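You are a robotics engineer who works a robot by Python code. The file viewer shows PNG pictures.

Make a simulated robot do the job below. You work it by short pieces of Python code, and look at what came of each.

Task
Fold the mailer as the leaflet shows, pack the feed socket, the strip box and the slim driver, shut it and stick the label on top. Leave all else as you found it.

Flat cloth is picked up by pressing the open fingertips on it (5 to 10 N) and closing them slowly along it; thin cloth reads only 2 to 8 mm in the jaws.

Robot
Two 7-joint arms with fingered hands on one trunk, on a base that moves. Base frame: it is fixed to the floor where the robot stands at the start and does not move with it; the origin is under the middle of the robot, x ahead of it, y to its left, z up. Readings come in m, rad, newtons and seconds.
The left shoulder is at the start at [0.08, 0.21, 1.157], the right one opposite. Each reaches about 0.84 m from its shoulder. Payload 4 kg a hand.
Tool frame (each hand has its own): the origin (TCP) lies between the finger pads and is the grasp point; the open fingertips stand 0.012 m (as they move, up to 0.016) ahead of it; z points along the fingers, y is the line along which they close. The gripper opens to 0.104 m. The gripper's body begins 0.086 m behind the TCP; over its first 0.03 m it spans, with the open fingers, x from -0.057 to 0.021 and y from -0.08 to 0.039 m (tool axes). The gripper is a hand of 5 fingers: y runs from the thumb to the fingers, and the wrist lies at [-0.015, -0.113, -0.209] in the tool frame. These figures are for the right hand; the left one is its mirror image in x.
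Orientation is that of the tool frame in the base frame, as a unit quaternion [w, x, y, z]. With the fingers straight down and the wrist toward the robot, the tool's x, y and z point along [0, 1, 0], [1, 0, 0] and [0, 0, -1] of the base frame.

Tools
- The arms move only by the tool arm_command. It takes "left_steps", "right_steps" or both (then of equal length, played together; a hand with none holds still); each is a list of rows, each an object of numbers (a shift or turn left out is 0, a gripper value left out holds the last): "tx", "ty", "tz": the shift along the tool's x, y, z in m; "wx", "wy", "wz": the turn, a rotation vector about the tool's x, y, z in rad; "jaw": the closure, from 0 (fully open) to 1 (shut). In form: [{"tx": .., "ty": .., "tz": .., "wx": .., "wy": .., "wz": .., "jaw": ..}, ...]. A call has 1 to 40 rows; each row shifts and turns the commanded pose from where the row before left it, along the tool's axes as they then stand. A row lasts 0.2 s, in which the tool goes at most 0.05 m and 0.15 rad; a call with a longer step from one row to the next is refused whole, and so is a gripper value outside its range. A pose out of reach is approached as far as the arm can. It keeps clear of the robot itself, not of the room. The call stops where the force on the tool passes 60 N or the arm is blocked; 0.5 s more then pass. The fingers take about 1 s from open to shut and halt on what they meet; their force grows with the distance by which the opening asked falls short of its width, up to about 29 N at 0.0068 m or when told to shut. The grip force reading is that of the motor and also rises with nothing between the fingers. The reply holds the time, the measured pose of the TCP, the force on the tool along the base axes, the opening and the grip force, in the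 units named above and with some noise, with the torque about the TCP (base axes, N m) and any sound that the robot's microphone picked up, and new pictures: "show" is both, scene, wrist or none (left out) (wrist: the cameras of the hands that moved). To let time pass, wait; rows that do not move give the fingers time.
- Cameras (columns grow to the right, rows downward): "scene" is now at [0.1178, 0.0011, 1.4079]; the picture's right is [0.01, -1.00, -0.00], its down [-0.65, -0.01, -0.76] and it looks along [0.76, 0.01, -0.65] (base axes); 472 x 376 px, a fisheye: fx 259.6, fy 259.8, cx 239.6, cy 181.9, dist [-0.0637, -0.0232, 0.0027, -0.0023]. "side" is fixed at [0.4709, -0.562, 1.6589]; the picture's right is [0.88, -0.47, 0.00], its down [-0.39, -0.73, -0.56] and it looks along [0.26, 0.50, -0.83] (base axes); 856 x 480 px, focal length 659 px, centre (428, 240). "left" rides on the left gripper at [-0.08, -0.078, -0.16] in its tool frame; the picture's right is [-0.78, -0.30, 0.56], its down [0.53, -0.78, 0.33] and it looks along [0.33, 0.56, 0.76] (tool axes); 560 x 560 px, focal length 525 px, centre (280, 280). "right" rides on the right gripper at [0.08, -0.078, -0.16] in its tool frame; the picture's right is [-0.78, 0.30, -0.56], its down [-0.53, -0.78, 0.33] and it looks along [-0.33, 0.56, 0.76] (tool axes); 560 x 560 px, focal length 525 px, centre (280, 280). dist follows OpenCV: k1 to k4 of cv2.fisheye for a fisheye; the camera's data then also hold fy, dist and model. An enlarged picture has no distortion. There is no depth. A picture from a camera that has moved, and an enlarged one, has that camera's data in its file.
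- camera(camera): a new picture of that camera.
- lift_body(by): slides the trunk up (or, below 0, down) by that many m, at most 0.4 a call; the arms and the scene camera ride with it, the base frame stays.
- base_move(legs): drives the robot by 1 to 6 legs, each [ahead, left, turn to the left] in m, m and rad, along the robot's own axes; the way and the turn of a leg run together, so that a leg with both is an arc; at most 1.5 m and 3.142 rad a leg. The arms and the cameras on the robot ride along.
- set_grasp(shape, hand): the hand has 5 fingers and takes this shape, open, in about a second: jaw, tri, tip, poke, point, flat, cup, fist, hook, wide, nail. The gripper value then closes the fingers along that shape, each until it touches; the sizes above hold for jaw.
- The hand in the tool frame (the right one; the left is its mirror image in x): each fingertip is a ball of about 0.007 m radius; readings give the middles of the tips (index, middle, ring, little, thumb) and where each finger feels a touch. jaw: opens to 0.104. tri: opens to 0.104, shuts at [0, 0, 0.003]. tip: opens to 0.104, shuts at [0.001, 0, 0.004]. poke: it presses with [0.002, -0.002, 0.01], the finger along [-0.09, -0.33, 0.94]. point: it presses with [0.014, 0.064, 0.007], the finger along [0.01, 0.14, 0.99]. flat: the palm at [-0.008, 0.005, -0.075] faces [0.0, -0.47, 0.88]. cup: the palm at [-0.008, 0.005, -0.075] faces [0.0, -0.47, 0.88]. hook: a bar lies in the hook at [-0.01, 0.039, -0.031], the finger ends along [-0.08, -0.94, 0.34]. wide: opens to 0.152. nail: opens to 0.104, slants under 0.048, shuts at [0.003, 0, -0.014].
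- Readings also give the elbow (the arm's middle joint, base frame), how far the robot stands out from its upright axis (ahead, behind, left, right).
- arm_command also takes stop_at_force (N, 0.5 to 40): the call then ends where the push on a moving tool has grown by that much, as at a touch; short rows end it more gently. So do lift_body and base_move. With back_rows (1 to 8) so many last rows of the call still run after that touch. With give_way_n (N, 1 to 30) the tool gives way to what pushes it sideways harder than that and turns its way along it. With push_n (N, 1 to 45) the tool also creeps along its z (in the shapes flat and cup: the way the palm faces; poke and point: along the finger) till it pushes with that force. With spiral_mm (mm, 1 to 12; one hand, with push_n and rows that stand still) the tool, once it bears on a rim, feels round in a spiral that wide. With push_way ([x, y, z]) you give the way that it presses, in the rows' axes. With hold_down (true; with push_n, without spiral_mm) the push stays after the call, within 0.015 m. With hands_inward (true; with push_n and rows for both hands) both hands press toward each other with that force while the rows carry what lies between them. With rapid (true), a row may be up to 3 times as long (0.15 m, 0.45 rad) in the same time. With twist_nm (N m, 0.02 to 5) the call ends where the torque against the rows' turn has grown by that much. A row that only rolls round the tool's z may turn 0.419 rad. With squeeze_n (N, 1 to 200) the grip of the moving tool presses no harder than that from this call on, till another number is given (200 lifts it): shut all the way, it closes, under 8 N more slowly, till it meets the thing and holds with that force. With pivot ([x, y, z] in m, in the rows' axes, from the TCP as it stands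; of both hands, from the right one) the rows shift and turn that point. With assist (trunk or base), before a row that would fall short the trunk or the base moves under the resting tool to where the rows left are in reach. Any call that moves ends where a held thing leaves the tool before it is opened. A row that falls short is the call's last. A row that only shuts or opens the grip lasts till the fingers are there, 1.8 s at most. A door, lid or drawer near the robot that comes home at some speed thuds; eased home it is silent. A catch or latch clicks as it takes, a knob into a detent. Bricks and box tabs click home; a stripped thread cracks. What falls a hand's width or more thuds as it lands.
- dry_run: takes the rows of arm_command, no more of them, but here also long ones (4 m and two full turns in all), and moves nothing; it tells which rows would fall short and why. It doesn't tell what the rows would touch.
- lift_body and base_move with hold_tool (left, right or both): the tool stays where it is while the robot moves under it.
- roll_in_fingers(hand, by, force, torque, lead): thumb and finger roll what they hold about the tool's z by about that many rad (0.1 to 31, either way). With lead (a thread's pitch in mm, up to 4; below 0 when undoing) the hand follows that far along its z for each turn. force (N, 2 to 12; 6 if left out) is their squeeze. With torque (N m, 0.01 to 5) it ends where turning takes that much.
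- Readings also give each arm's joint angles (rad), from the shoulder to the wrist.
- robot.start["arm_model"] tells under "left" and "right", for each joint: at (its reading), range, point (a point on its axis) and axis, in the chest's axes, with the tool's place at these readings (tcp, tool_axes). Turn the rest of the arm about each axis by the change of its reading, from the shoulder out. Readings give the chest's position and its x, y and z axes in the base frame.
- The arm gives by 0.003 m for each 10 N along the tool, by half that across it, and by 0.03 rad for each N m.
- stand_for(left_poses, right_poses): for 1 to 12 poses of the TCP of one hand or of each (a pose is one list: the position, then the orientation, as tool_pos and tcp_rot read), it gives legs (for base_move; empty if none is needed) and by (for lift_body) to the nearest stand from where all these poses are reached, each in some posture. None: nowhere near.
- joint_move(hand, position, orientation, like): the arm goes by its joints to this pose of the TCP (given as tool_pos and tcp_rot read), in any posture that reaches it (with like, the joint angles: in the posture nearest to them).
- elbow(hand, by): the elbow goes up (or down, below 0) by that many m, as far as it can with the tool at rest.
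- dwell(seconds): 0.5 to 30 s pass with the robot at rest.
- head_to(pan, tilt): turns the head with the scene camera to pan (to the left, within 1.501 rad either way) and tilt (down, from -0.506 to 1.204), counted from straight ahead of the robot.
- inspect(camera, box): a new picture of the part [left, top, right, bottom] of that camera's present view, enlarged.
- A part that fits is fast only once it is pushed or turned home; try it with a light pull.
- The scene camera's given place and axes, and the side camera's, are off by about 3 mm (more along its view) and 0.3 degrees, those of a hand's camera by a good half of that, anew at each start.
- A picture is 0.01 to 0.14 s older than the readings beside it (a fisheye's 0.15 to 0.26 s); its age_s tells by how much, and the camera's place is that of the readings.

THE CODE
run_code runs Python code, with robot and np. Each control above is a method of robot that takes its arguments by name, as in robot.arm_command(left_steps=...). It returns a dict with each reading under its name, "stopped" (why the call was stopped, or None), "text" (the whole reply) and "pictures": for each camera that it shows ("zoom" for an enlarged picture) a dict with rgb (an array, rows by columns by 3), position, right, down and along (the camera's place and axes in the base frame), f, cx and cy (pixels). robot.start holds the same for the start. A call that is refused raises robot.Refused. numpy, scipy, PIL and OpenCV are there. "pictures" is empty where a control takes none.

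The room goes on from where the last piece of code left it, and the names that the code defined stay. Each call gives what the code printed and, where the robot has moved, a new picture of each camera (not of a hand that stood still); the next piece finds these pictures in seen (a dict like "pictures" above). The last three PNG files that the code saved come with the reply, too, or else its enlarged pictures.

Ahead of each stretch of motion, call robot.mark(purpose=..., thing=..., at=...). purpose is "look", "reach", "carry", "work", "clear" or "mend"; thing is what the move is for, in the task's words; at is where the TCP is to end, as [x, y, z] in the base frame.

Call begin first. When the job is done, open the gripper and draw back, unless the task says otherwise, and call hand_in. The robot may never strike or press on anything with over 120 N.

Request:
begin()

```text
The code runs in /workdir/runs/start0.
clock: 0.0
left_tool_pos: [0.4504, 0.1935, 0.9133]
left_tcp_rot: [0.0, 0.708, 0.707, 0.0]
left_wrist_force: [0.2, 0.5, -0.9]
left_wrist_torque: [-0.02, -0.01, 0.0]
left_gripper_width: 0.1038
left_gripper_force: 0.0
left_shape: jaw
left_fingertips: [[-0.0062, 0.0577, 0.0024], [0.0119, 0.0594, 0.0047], [0.0276, 0.0605, -0.0001], [0.0436, 0.0575, -0.0187], [0.0001, -0.0588, 0.0021]]
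left_joint angles: [-0.017, 0.377, 0.012, 2.122, -0.007, -1.852, 0.0]
left_elbow: [0.1742, 0.2077, 0.8699]
right_tool_pos: [0.4184, -0.2253, 0.9294]
right_tcp_rot: [-0.001, 0.707, 0.708, 0.0]
right_wrist_force: [-0.4, -0.6, 0.0]
right_wrist_torque: [0.01, -0.04, 0.0]
right_gripper_width: 0.1037
right_gripper_force: 0.1
right_shape: jaw
right_fingertips: [[0.006, 0.0578, 0.0029], [-0.0112, 0.0592, 0.0038], [-0.0276, 0.0591, 0.0006], [-0.0422, 0.0574, -0.0192], [0.0001, -0.0591, 0.0014]]
right_joint angles: [0.014, 0.37, 0.136, 2.243, 0.049, -1.97, -0.122]
right_elbow: [0.1706, -0.2089, 0.8689]
trunk travel left (down, up): [-0.532, 0.308]
robot x, y, heading: [-0.0044, -0.0007, 0.004]
stands out: [0.527, 0.27, 0.276, 0.288]
chest position: [0.0028, -0.0006, 1.1569]
chest axes: [[1.0, 0.0, -0.002], [0.0, 1.0, 0.0001], [0.002, -0.0001, 1.0]]
head pan, tilt: [0.014, 0.7]
at 0 s; pictures: scene, right, left, side
```

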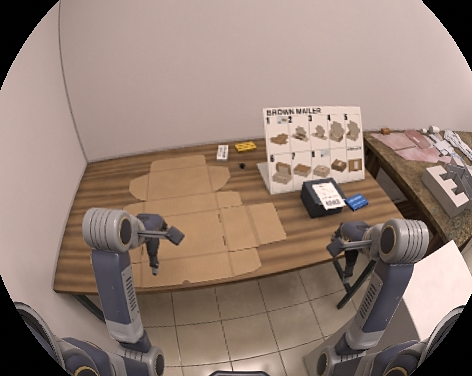

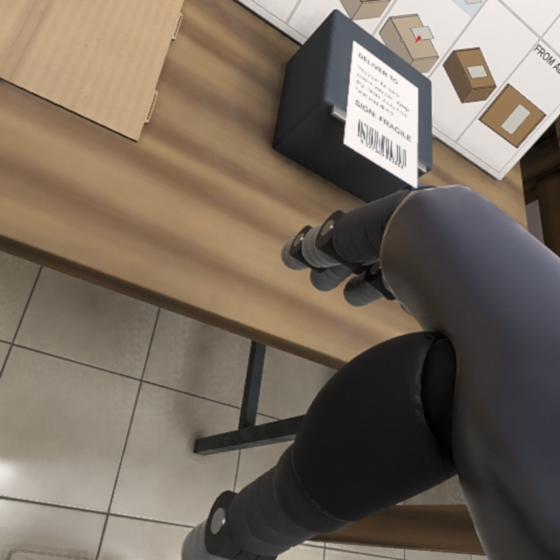

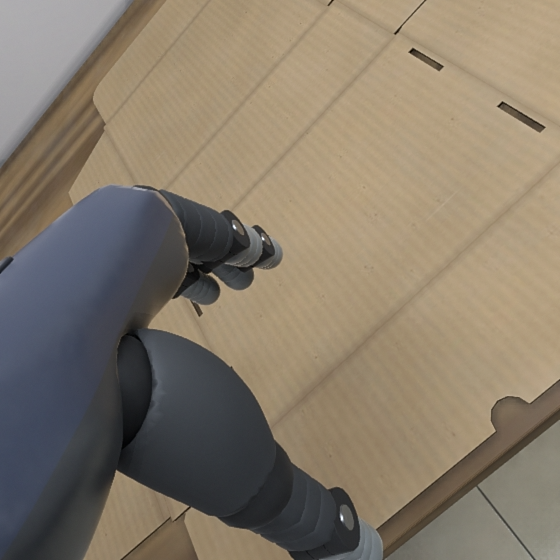

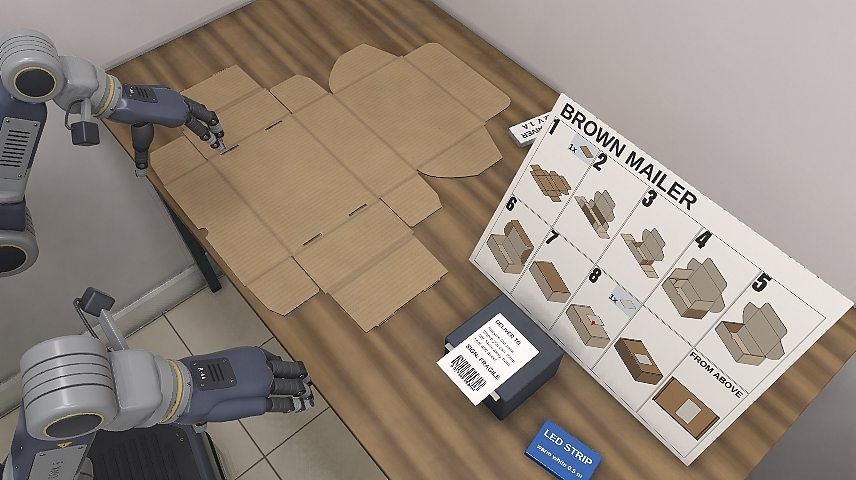

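```python
from PIL import Image
import cv2, os
def sv(p,name):
    Image.fromarray(p['rgb'] if isinstance(p,dict) else p).save(name)
def zoom(cam,box,name):
    r=robot.inspect(camera=cam,box=list(box))
    p=r['pictures']['zoom']; sv(p,name); return p
print(robot.start.keys())
z1=zoom('scene',[258,100,372,195],'z1.png')
z2=zoom('side',[470,90,856,470],'z2.png')
z3=zoom('scene',[200,130,280,190],'z3.png')
print(z1['rgb'].shape,z2['rgb'].shape, {k:v for k,v in z1.items() if k!='rgb'})
print(robot.start['arm_model'])
```

```text
dict_keys(['stopped', 'text', 'clock', 'left_tool_pos', 'left_tcp_rot', 'left_wrist_force', 'left_wrist_torque', 'left_gripper_width', 'left_gripper_force', 'left_shape', 'left_fingertips', 'left_joint angles', 'left_elbow', 'right_tool_pos', 'right_tcp_rot', 'right_wrist_force', 'right_wrist_torque', 'right_gripper_width', 'right_gripper_force', 'right_shape', 'right_fingertips', 'right_joint angles', 'right_elbow', 'trunk travel left (down, up)', 'robot x, y, heading', 'stands out', 'chest position', 'chest axes', 'head pan, tilt', 'pictures', 'arm_model'])
(472, 472, 3) (480, 856, 3) {'position': array([1.1780e-01, 1.1000e-03, 1.4079e+00]), 'right': array([ 1.380e-02, -9.999e-01, -1.000e-04]), 'down': array([-0.6462, -0.0089, -0.7631]), 'along': array([ 0.763 ,  0.0106, -0.6463]), 'f': 887.6, 'cx': -63.4, 'cy': 375.9, 'age_s': 0.182}
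{'left': {'at': [-0.01693, 0.37682, 0.01134, 2.12249, -0.00733, -1.85249, 0.00052], 'range': [[-1.8675, 1.8675], [-1.15192, 2.16421], [-2.56563, 2.56563], [0.03491, 2.56563], [-2.86234, 2.86234], [-2.00713, 2.00713], [-3.00197, 3.00197]], 'point': [[0.0775, 0.2101, 0.0702], [0.0776, 0.2101, 0.0002], [0.1109, 0.2095, -0.0834], [0.17, 0.2083, -0.2859], [0.2113, 0.2084, -0.197], [0.3332, 0.2083, -0.0334], [0.3755, 0.2083, -0.0891]], 'axis': [[-0.002, 0.0001, 1.0], [-0.0169, -0.9999, 0.0], [-0.3697, 0.0063, 0.9291], [-0.0063, -1.0, 0.0042], [-0.5974, 0.0004, -0.8019], [-0.0004, -1.0, -0.0002], [-0.6042, 0.0001, 0.7968]], 'slides': [False, False, False, False, False, False, False], 'tcp': [0.4473, 0.1933, -0.2422], 'tool_axes': [[0.0, 1.0, -0.0001], [1.0, 0.0, 0.003], [0.003, -0.0001, -1.0]]}, 'right': {'at': [0.01379, 0.37036, 0.13579, 2.24345, 0.04904, -1.97013, -0.1227], 'range': [[-1.8675, 1.8675], [-1.15192, 2.16421], [-2.56563, 2.56563], [0.03491, 2.56563], [-2.86234, 2.86234], [-2.00713, 2.00713], [-3.00197, 3.00197]], 'point': [[0.0775, -0.2099, 0.0703], [0.0776, -0.2099, 0.0003], [0.1104, -0.2104, -0.0836], [0.1684, -0.2085, -0.2864], [0.1986, -0.2174, -0.1935], [0.2993, -0.2404, -0.0176], [0.3416, -0.2404, -0.0734]], 'axis': [[0.002, -0.0001, -1.0], [-0.0138, -0.9999, 0.0], [0.3638, -0.0051, -0.9314], [-0.1398, -0.9889, -0.0493], [0.4936, -0.1127, 0.8624], [-0.0976, -0.9925, -0.0739], [0.6043, -0.0001, -0.7968]], 'slides': [False, False, False, False, False, False, False], 'tcp': [0.4134, -0.2254, -0.2265], 'tool_axes': [[0.0, 1.0, -0.0001], [1.0, 0.0, 0.0031], [0.0031, -0.0001, -1.0]]}}
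at 0 s; pictures: z1.png, z2.png, z3.png
```

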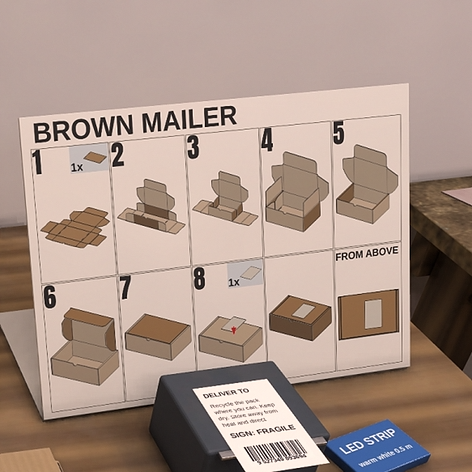

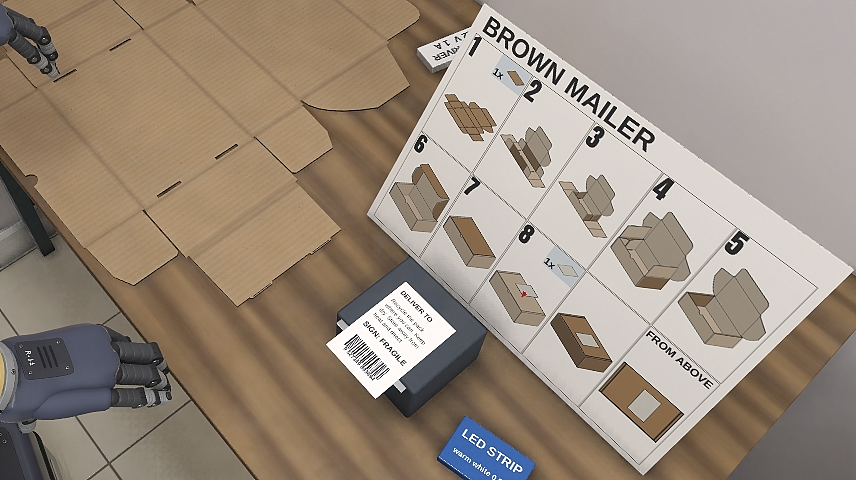

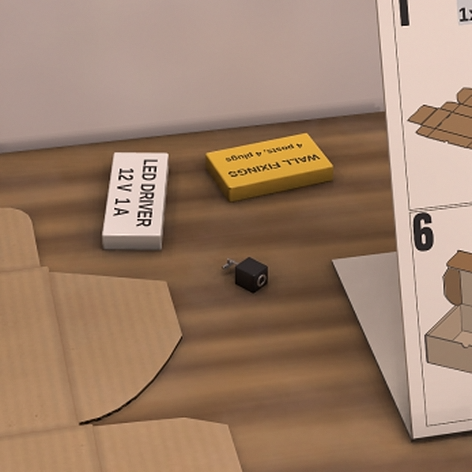

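```python
a=zoom('scene',[264,112,310,158],'z1.png')
b=zoom('scene',[305,108,365,160],'z2.png')
c=zoom('scene',[266,146,320,194],'z3.png')
for n in ['z1.png','z2.png','z3.png']:
    im=Image.open(n); im.resize((im.width*2,im.height*2),Image.LANCZOS).save(n)
```

```text
at 0 s; pictures: z1.png, z2.png, z3.png
```

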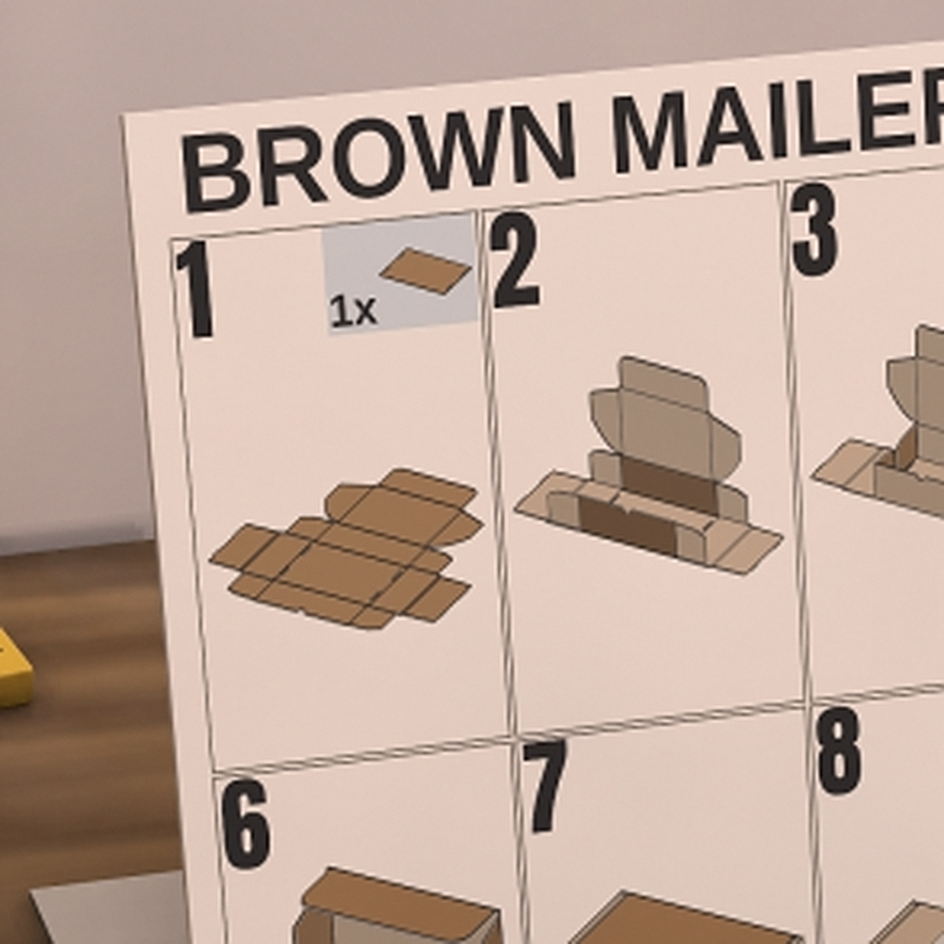

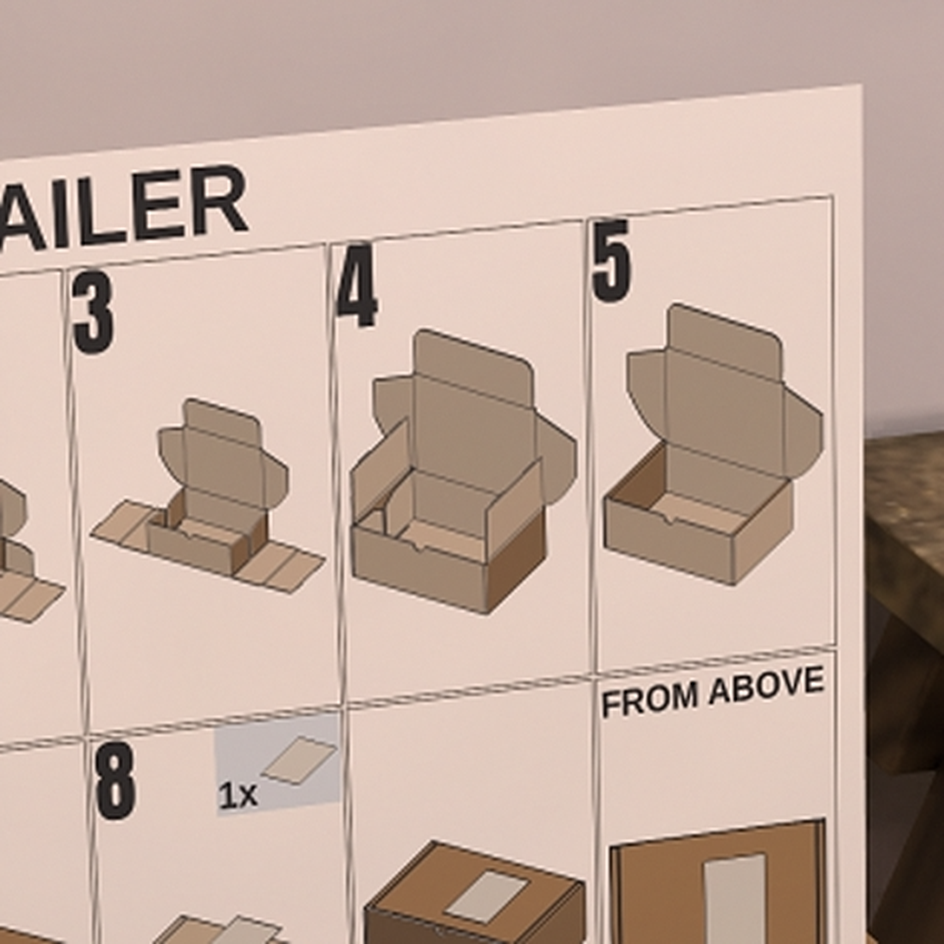

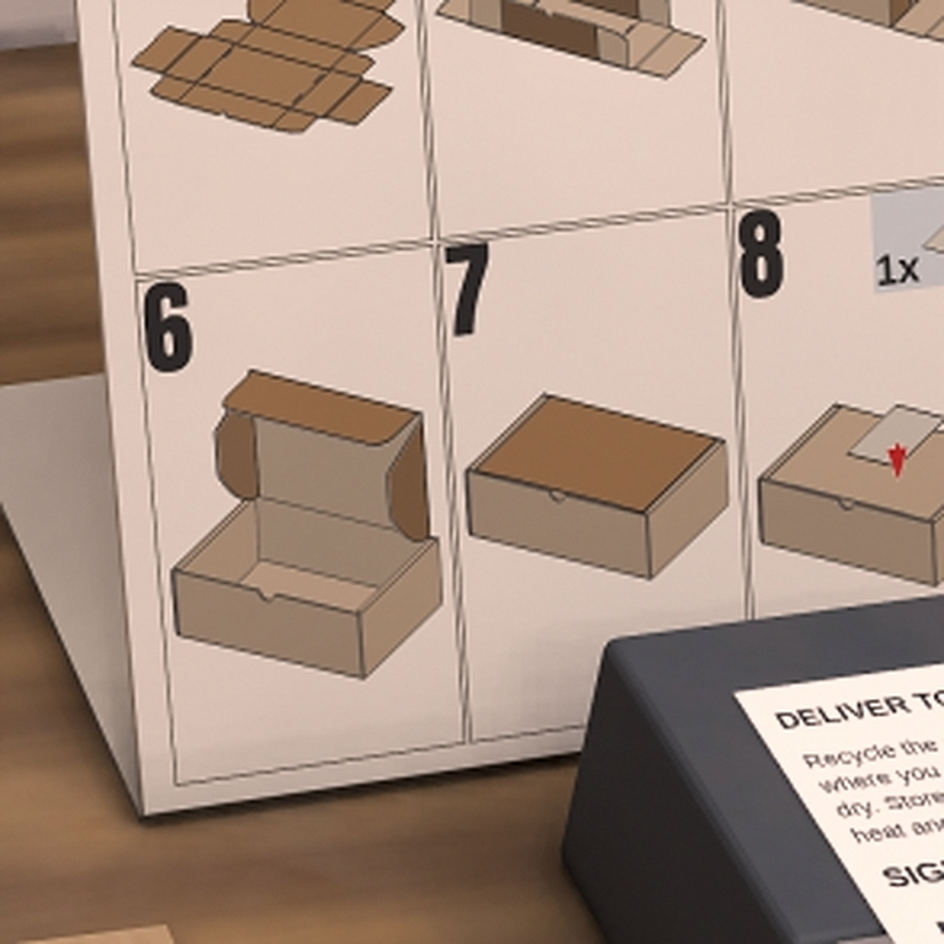

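```python
a=zoom('side',[510,130,690,290],'z1.png')
b=zoom('side',[650,230,810,380],'z2.png')
c=zoom('side',[470,200,650,360],'z3.png')
```

```text
at 0 s; pictures: z1.png, z2.png, z3.png
```

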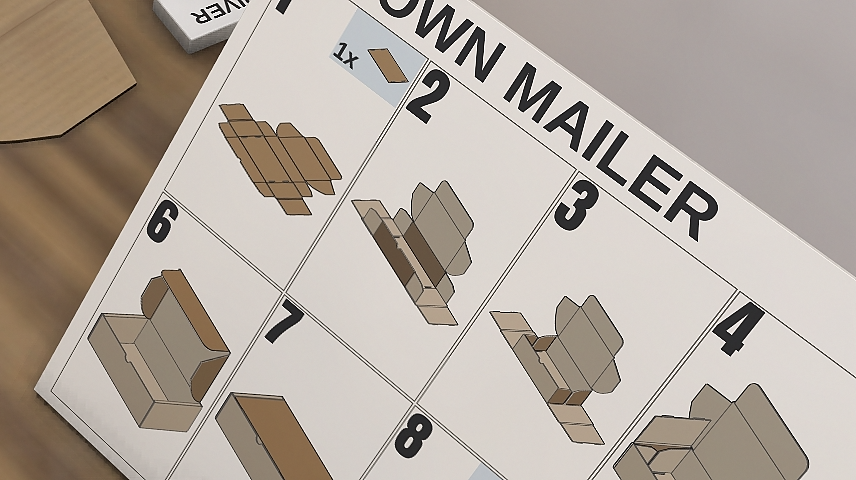

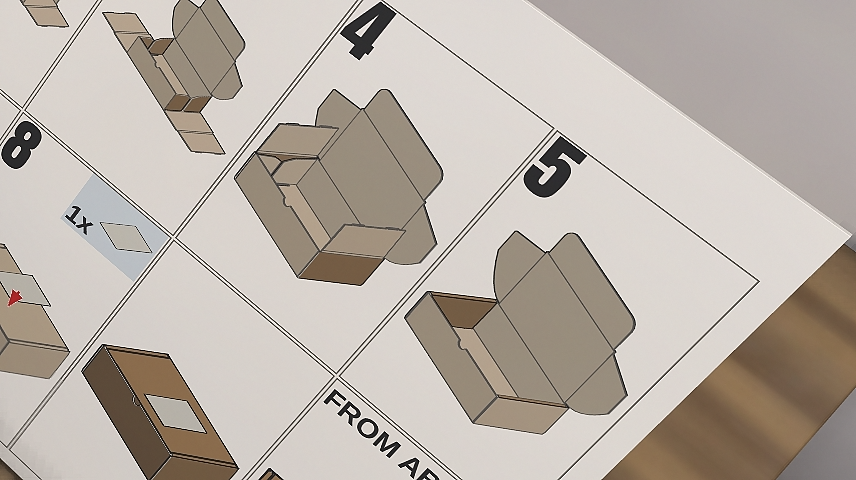

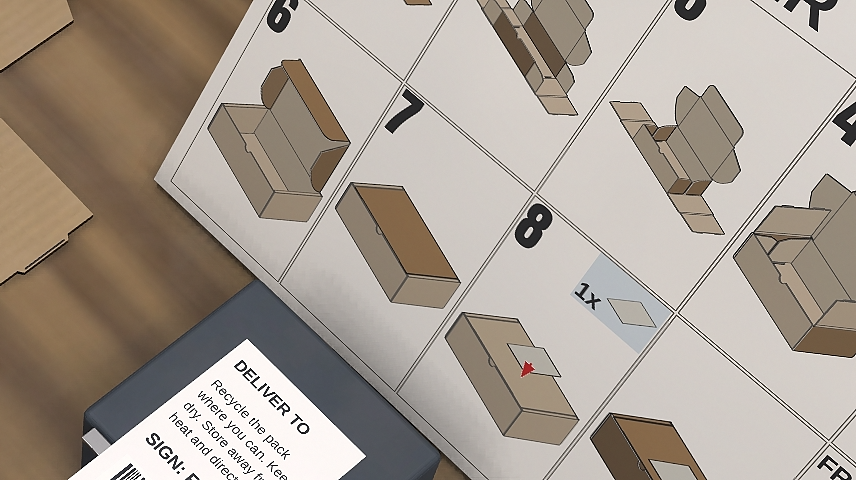

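```python
S=robot.start['pictures']
for k,p in S.items(): print(k,{a:b for a,b in p.items() if a!='rgb'})
a=zoom('side',[130,30,530,340],'z1.png')
b=zoom('scene',[115,140,295,300],'z2.png')
c=zoom('side',[600,330,790,480],'z3.png')
im=Image.open('z2.png'); im.resize((im.width*2,im.height*2),Image.LANCZOS).save('z2.png')
sideA=a; sceneA=b
print({k:v for k,v in a.items() if k!='rgb'});print({k:v for k,v in b.items() if k!='rgb'})
```

```text
scene {'position': array([1.1780e-01, 1.1000e-03, 1.4079e+00]), 'right': array([ 1.380e-02, -9.999e-01, -1.000e-04]), 'down': array([-0.6462, -0.0089, -0.7631]), 'along': array([ 0.763 ,  0.0106, -0.6463]), 'f': 259.6, 'cx': 239.6, 'cy': 181.9, 'fy': 259.8, 'dist': array([-0.0637, -0.0232,  0.0027, -0.0023]), 'model': 'fisheye', 'age_s': 0.182}
right {'position': array([ 0.3397, -0.1453,  1.0909]), 'right': array([ 0.2971, -0.776 ,  0.5564]), 'down': array([-0.7768, -0.5352, -0.3317]), 'along': array([ 0.5552, -0.3337, -0.7619]), 'f': 524.9, 'cx': 280.0, 'cy': 280.0, 'age_s': 0.068}
left {'position': array([0.3728, 0.1136, 1.0722]), 'right': array([-0.297 , -0.776 , -0.5565]), 'down': array([-0.7773,  0.535 , -0.3312]), 'along': array([ 0.5547,  0.3341, -0.762 ]), 'f': 524.9, 'cx': 280.0, 'cy': 280.0, 'age_s': 0.075}
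side {'position': array([ 0.4709, -0.562 ,  1.6589]), 'right': array([ 0.8841, -0.4674,  0.    ]), 'down': array([-0.3867, -0.7315, -0.5616]), 'along': array([ 0.2625,  0.4965, -0.8274]), 'f': 659.4, 'cx': 428.0, 'cy': 240.0, 'age_s': 0.096}
{'position': array([ 0.4709, -0.562 ,  1.6589]), 'right': array([ 0.8841, -0.4674,  0.    ]), 'down': array([-0.3867, -0.7315, -0.5616]), 'along': array([ 0.2625,  0.4965, -0.8274]), 'f': 1021.0, 'cx': 579.7, 'cy': 325.2, 'age_s': 0.096}
{'position': array([1.1780e-01, 1.1000e-03, 1.4079e+00]), 'right': array([ 1.380e-02, -9.999e-01, -1.000e-04]), 'down': array([-0.6462, -0.0089, -0.7631]), 'along': array([ 0.763 ,  0.0106, -0.6463]), 'f': 567.6, 'cx': 336.4, 'cy': 127.6, 'age_s': 0.182}
at 0 s; pictures: z1.png, z3.png, z2.png
```

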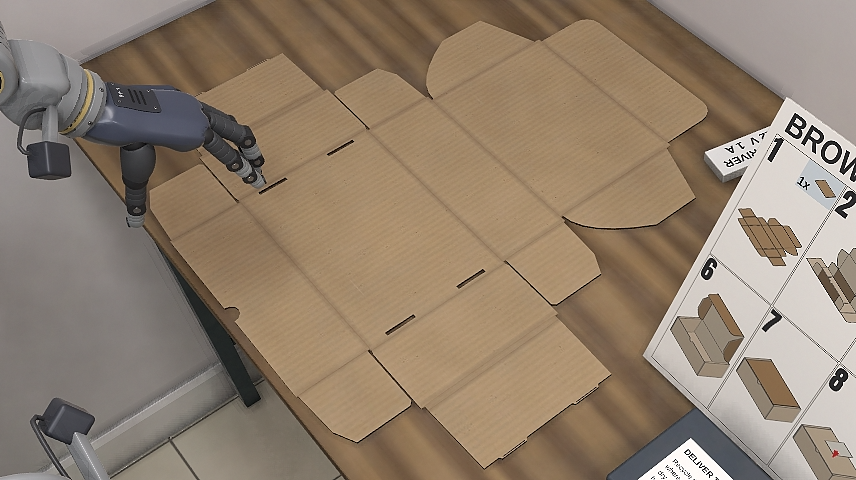

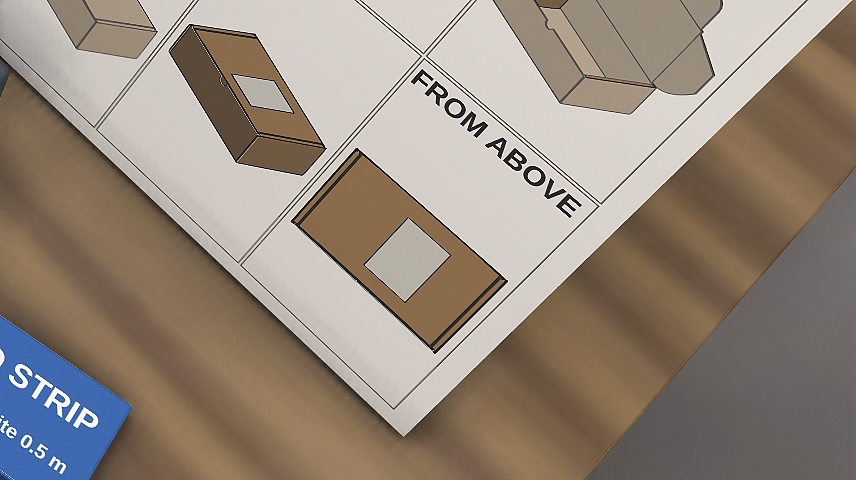

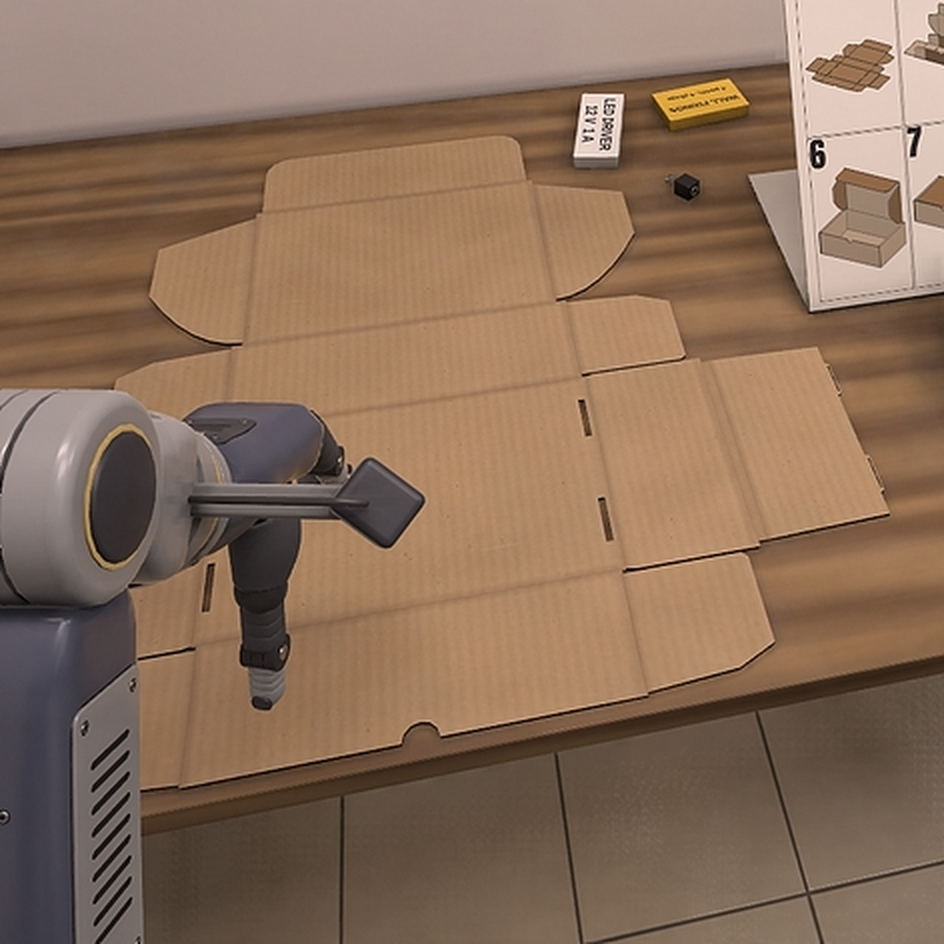

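```python
def ray(p,u,v):
    x=(u-p['cx'])/p['f']; y=(v-p['cy'])/p.get('fy',p['f'])
    if p.get('model')=='fisheye':
        q=cv2.fisheye.undistortPoints(np.array([[[x,y]]],float),np.eye(3),np.array(p['dist'],float))[0,0]; x,y=q
    d=p['along']+x*p['right']+y*p['down']; return np.array(p['position'],float),d/np.linalg.norm(d)
def onz(p,u,v,z):
    o,d=ray(p,u,v); return o+d*(z-o[2])/d[2]
def tri(*obs):
    A=np.zeros((3,3)); b=np.zeros(3); rs=[ray(*o) for o in obs]
    for o,d in rs:
        M=np.eye(3)-np.outer(d,d); A+=M; b+=M@o
    X=np.linalg.solve(A,b)
    return X,[np.linalg.norm(np.cross(X-o,d)) for o,d in rs]
def proj(p,X):
    X=np.atleast_2d(X)-p['position']; x=X@p['right']; y=X@p['down']; z=X@p['along']
    x=x/z;y=y/z
    if p.get('model')=='fisheye':
        r=np.hypot(x,y)+1e-12; th=np.arctan(r); k=p['dist']; td=th*(1+k[0]*th**2+k[1]*th**4+k[2]*th**6+k[3]*th**8); x=x*td/r;y=y*td/r
    return np.stack([p['cx']+p['f']*x,p['cy']+p.get('fy',p['f'])*y],-1)
np.set_printoptions(precision=4,suppress=True,linewidth=160)
pairs=[((485,468),(889,515)),((611,374),(821,347)),((357,442),(774,642)),((297,396),(648,694)),((695,198),(635,234)),((668,146),(533,183)),((480,21),(160,249)),((371,350),(624,570)),((505,262),(582,376)),((563,218),(557,300)),((432,98),(242,345))]
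for s,c in pairs:
    print(tri((sideA,*s),(sceneA,c[0]/2,c[1]/2)))
L=S['left'];R=S['right']
print(tri((sideA,485,468),(R,137,141)), tri((sceneA,889/2,515/2),(R,137,141)))
print(tri((sideA,505,262),(L,396,33)), tri((sceneA,582/2,376/2),(L,396,33)))
```

```text
(array([ 0.5928, -0.1377,  0.7783]), [np.float64(0.0012811040076529685), np.float64(0.00128110400765322)])
(array([ 0.7478, -0.1047,  0.7833]), [np.float64(0.0012585737462407684), np.float64(0.0012585737462406652)])
(array([ 0.4955, -0.055 ,  0.7798]), [np.float64(0.0006867500239031422), np.float64(0.0006867500239032611)])
(array([0.461 , 0.021 , 0.7796]), [np.float64(0.0009148357302166971), np.float64(0.0009148357302166488)])
(array([0.9451, 0.058 , 0.7534]), [np.float64(0.019045706837969727), np.float64(0.01904570683796987)])
(array([0.9612, 0.1425, 0.7799]), [np.float64(0.00035881120933117057), np.float64(0.00035881120933120797)])
(array([0.8597, 0.4518, 0.7801]), [np.float64(0.0012489169301885736), np.float64(0.0012489169301884184)])
(array([0.5464, 0.0389, 0.7781]), [np.float64(0.0004885649930618957), np.float64(0.0004885649930619596)])
(array([0.7176, 0.0785, 0.778 ]), [np.float64(0.0003405134549918981), np.float64(0.00034051345499194454)])
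(array([0.8025, 0.1051, 0.7778]), [np.float64(0.0008611381510698081), np.float64(0.0008611381510699809)])
(array([0.747 , 0.3479, 0.7791]), [np.float64(0.00038136689860023015), np.float64(0.00038136689860010395)])
(array([ 0.5934, -0.1383,  0.7824]), [np.float64(0.0003819542409112973), np.float64(0.0003819542409113261)]) (array([ 0.5892, -0.1377,  0.7848]), [np.float64(0.002066710930662274), np.float64(0.00206671093066245)])
(array([0.7172, 0.0777, 0.7785]), [np.float64(3.7243960217168435e-05), np.float64(3.7243960217297075e-05)]) (array([0.7148, 0.0781, 0.7809]), [np.float64(0.0003471142794999969), np.float64(0.000347114279500245)])
at 0 s; pictures: none, as the robot has not moved
```

```python
def ortho(p,org,ex,ey,ur,vr,z,res=0.0008,grid=0.05):
    # image: right = -ey ... rows: up = +ex
    us=np.arange(ur[1],ur[0],-res); vs=np.arange(vr[1],vr[0],-res)
    U,V=np.meshgrid(us,vs,indexing='ij')
    X=np.array([org[0],org[1],z])+U[...,None]*np.array([ex[0],ex[1],0])+V[...,None]*np.array([ey[0],ey[1],0])
    uv=proj(p,X.reshape(-1,3)).reshape(U.shape+(2,)).astype(np.float32)
    im=cv2.remap(np.ascontiguousarray(p['rgb']),uv[...,0]-0.5,uv[...,1]-0.5,cv2.INTER_CUBIC)
    if grid:
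        for u in np.arange(np.ceil(ur[0]/grid)*grid,ur[1],grid):
            r=int(round((ur[1]-u)/res)); 
            for v in np.arange(np.ceil(vr[0]/grid)*grid,vr[1],grid):
                c=int(round((vr[1]-v)/res)); cv2.drawMarker(im,(c,r),(0,0,255),cv2.MARKER_CROSS,7,1)
            cv2.putText(im,'%.2f'%u,(2,r+4),0,0.4,(255,255,0),1)
        for v in np.arange(np.ceil(vr[0]/grid)*grid,vr[1],grid):
            c=int(round((vr[1]-v)/res)); cv2.putText(im,'%.2f'%v,(c-15,12),0,0.4,(255,255,0),1)
    return im
ZT=0.779
P=lambda u,v:onz(sideA,u,v,ZT)
c_fr=P(371,350); c_br=P(505,262); c_bl=P(368,128); c_fl=P(238,201)
print(c_fr,c_br,c_bl,c_fl)
ex=((c_br-c_fr)+(c_bl-c_fl)); ey=(c_bl-c_br)+(c_fl-c_fr)
print(np.degrees(np.arctan2(ex[1],ex[0])),np.degrees(np.arctan2(-ey[0],ey[1])),np.linalg.norm(ex)/2,np.linalg.norm(ey)/2)
th=np.radians(13.2); ex=np.array([np.cos(th),np.sin(th),0]); ey=np.array([-np.sin(th),np.cos(th),0]); C=(c_fr+c_br+c_bl+c_fl)/4; print(C)
sv(ortho(sideA,C,ex,ey,(-0.22,0.48),(-0.35,0.35),ZT,0.0006),'z1.png')
sv(ortho(S['scene'],[0,0],[1,0],[0,1],(0.2,1.3),(-0.7,0.8),ZT,0.0013,0.1),'z2.png')
sv(ortho(S['side'],[0,0],[1,0],[0,1],(0.2,1.3),(-0.7,0.8),ZT,0.0013,0.1),'z3.png')
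```

```text
[0.5466 0.0388 0.779 ] [0.7171 0.0774 0.779 ] [0.6592 0.3372 0.779 ] [0.4867 0.298  0.779 ]
12.780479709242718 12.782169797892017 0.1758197697600059 0.26609322630912213
[0.6024 0.1878 0.779 ]
at 0 s; pictures: z1.png, z2.png, z3.png
```

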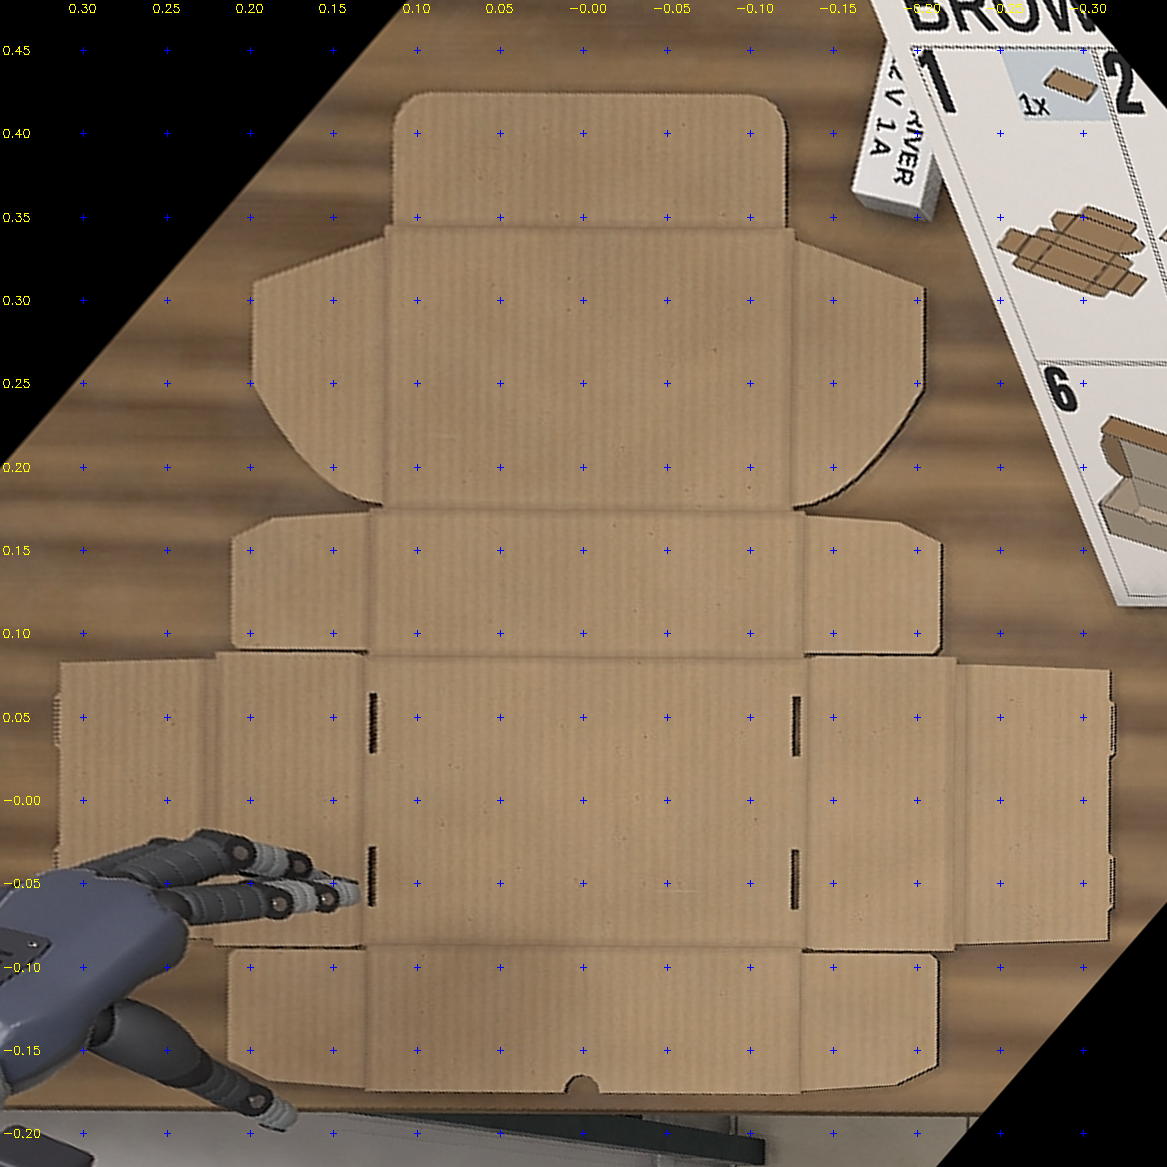

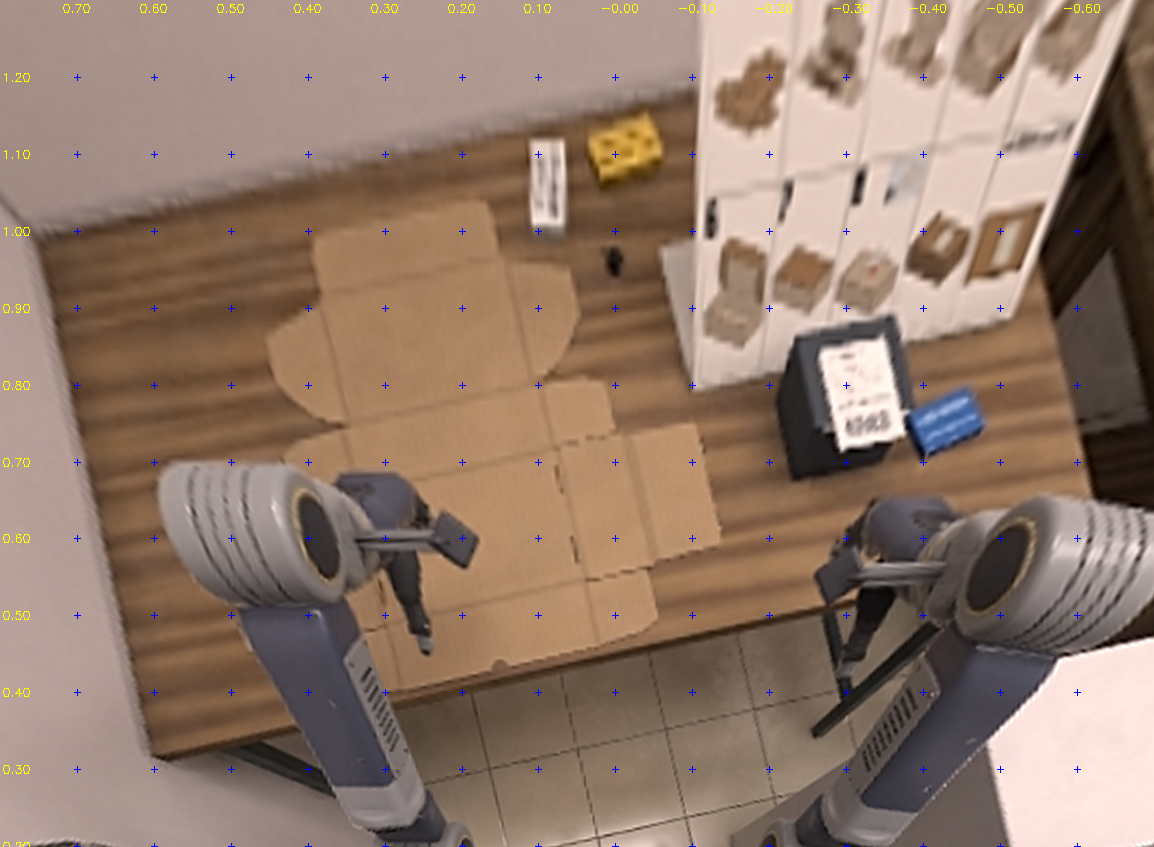

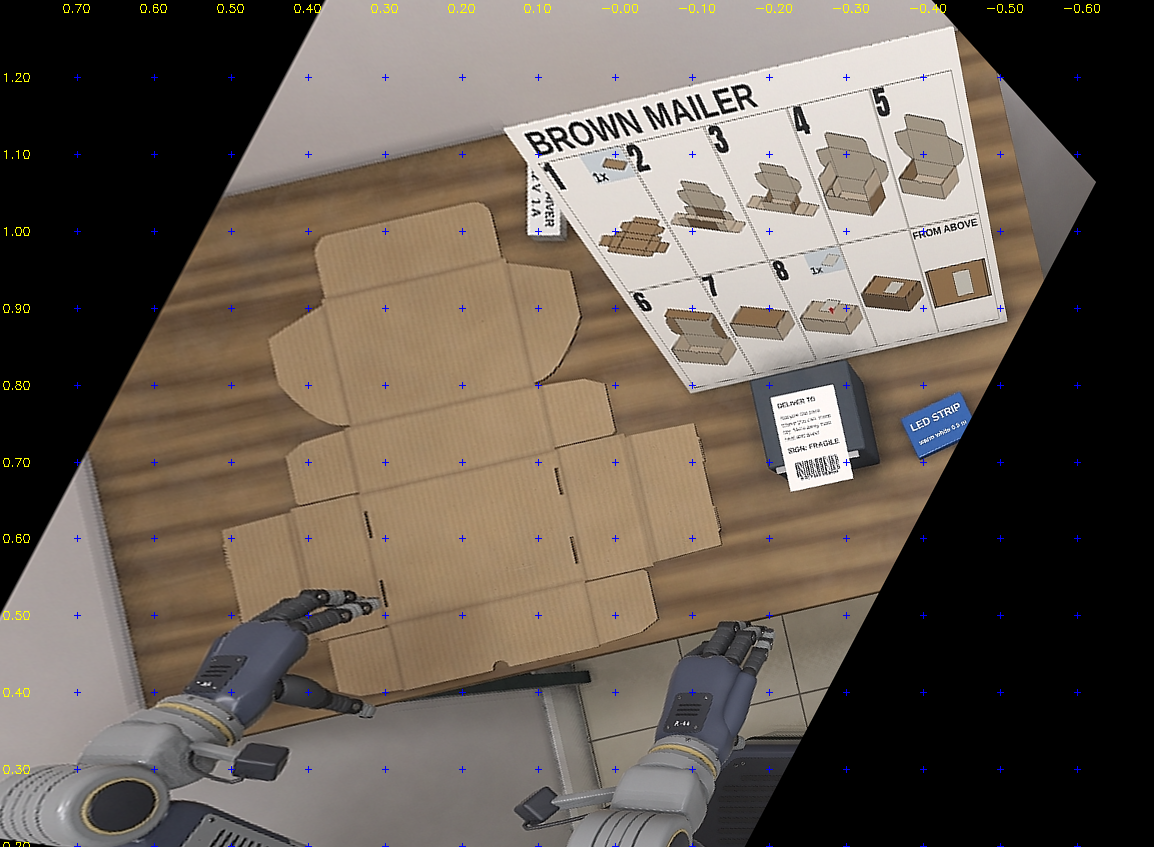

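```python
a=zoom('side',[310,220,460,340],'z1.png')
b=zoom('scene',[225,235,275,285],'z2.png')
c=zoom('right',[0,0,200,200],'z3.png')
im=Image.open('z2.png'); im.resize((im.width*2,im.height*2),Image.LANCZOS).save('z2.png')
```

```text
at 0 s; pictures: z1.png, z3.png, z2.png
```

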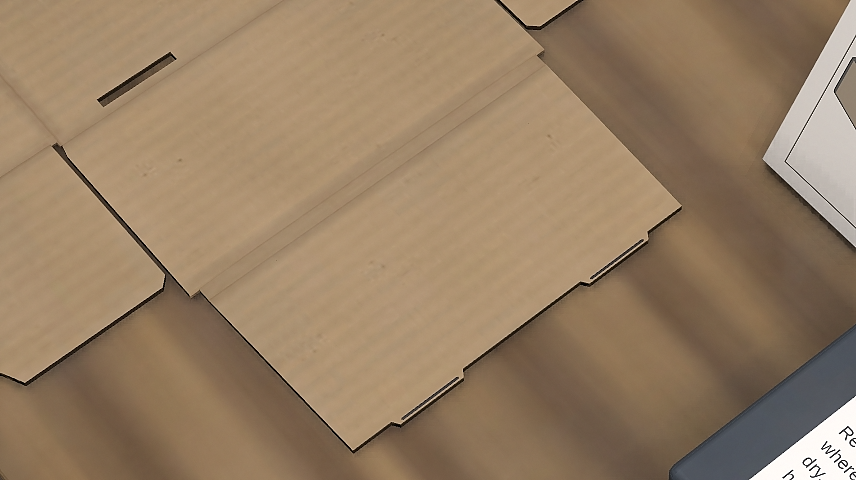

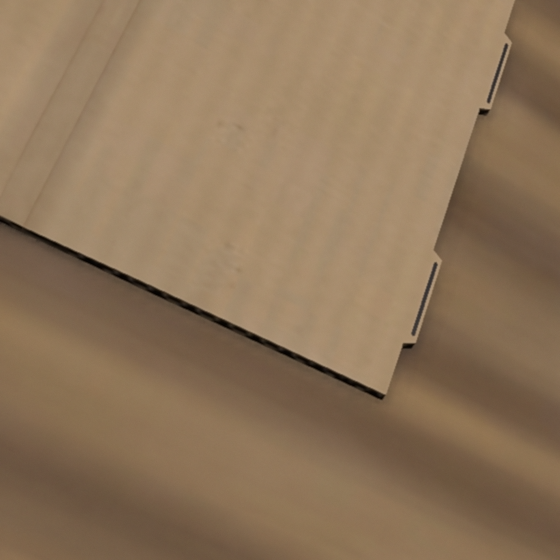

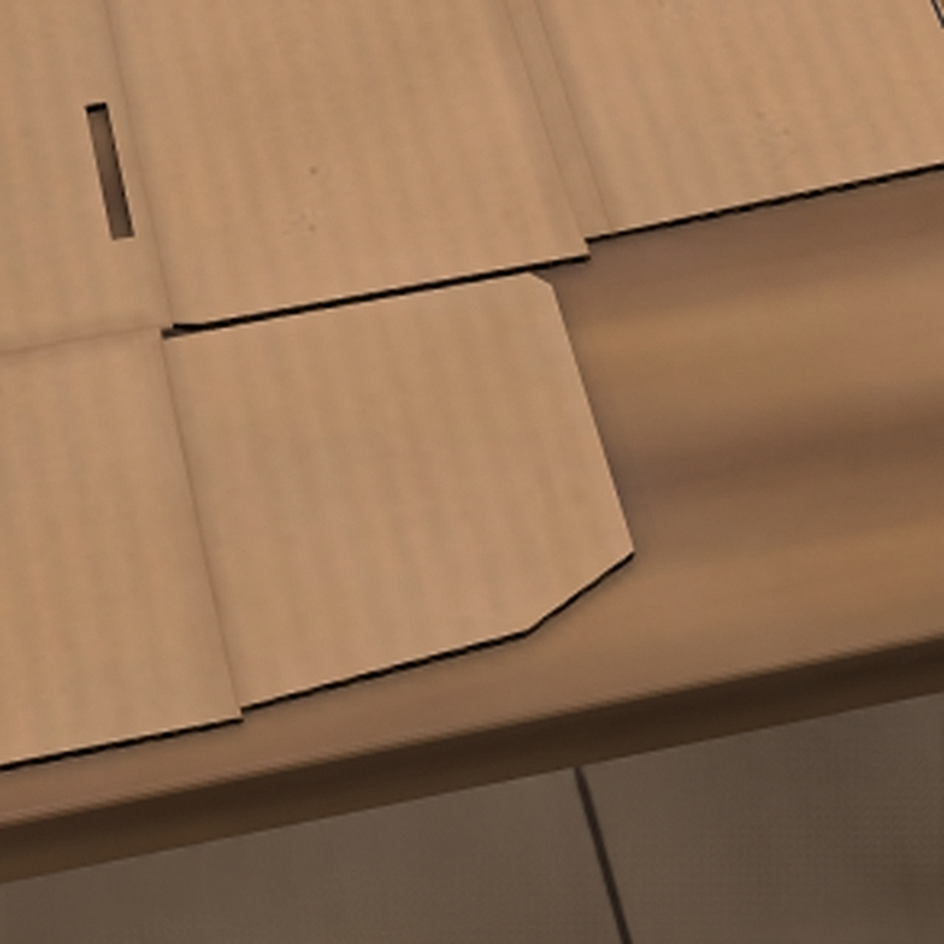

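```python
a=zoom('left',[380,10,560,190],'z1.png')
b=zoom('left',[400,340,560,500],'z2.png')
c=zoom('side',[380,110,520,240],'z3.png')
```

```text
at 0 s; pictures: z1.png, z2.png, z3.png
```

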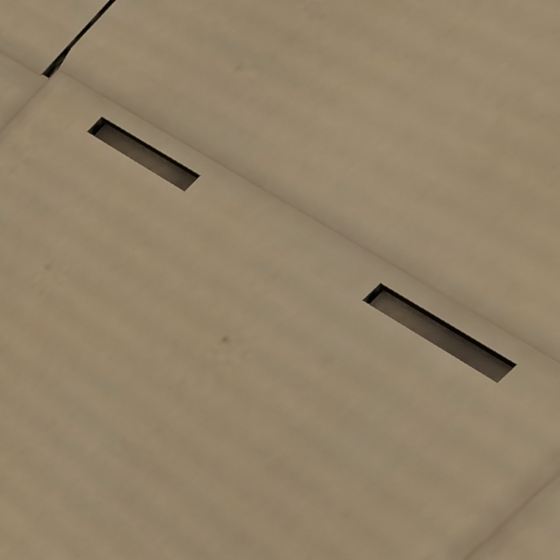

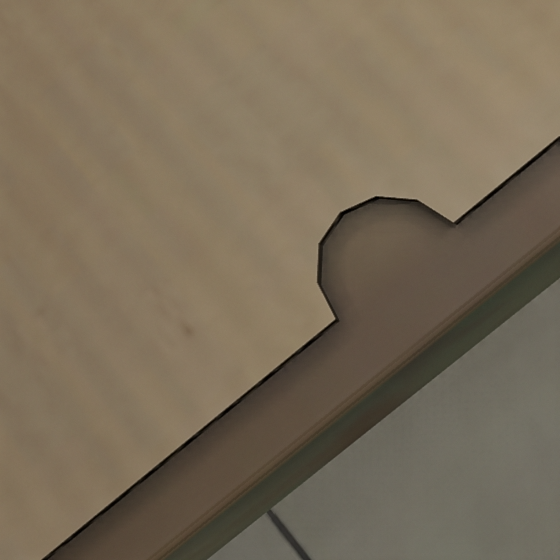

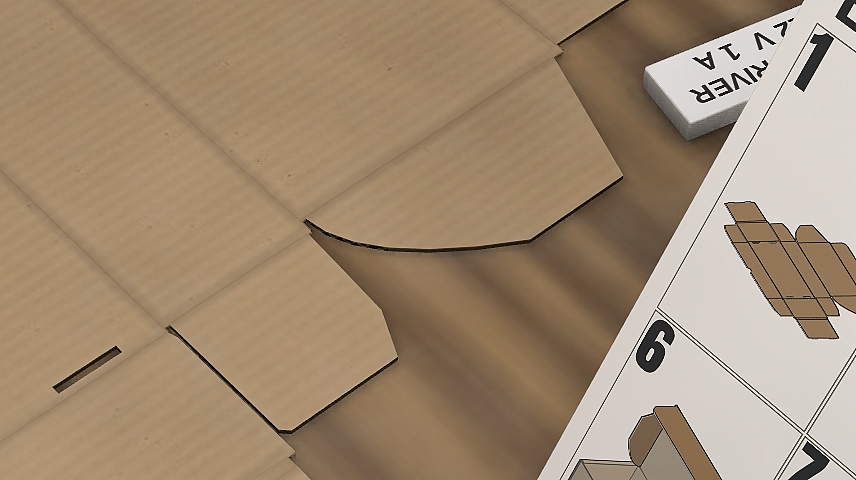

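```python
th=np.radians(12.78); ex=np.array([np.cos(th),np.sin(th),0]); ey=np.array([-np.sin(th),np.cos(th),0]); ez=np.array([0,0,1.])
C=np.array([0.6024,0.1878,0.778])
def W(u,v,w=0): return C+u*ex+v*ey+w*ez
def B(X): X=np.array(X)-C; return np.array([X@ex,X@ey,X@ez])
def zat(cam,X,half,full=None):
    full=full or (seen.get(cam) if 'seen' in globals() and cam in seen else S[cam])
    uv=proj(full,X)[0]; H,Wd=full['rgb'].shape[:2]
    hx=half*(Wd/H if cam=='side' else 1)
    box=[int(max(0,uv[0]-hx)),int(max(0,uv[1]-half)),int(min(Wd,uv[0]+hx)),int(min(H,uv[1]+half))]
    return robot.inspect(camera=cam,box=box)['pictures']['zoom']
pts={'slotR':(-0.047,-0.127),'sideRf':(-0.083,-0.315),'sideRb':(0.08,-0.315),'earFR':(-0.16,-0.21),'notch':(-0.17,0),'earBR':(0.158,-0.213),'dustR':(0.307,-0.203),'tuckR':(0.42,-0.11),'dustL':(0.31,0.2),'earBL':(0.158,0.21),'rollR':(-0.087,-0.222),'lidR':(0.343,-0.125)}
tiles=[]
for k,(u,v) in pts.items():
    X=W(u,v); row=[]
    for cam,h in (('side',40),('scene',30)):
        p=zat(cam,X,h,S[cam]); im=ortho(p,C,ex,ey,(u-0.025,u+0.025),(v-0.025,v+0.025),0.778,0.00025,0)[:200,:200].copy()
        for i in range(0,200,40):
            for j in range(0,200,40): cv2.circle(im,(i+20,j+20),1,(0,0,255),-1)
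        cv2.putText(im,k+' '+cam,(2,12),0,0.4,(255,255,0),1); row.append(im)
    tiles.append(np.hstack(row))
sv(np.vstack([np.hstack(tiles[i:i+3]) for i in range(0,12,3)]),'z1.png')
```

```text
at 0 s; pictures: z1.png
```

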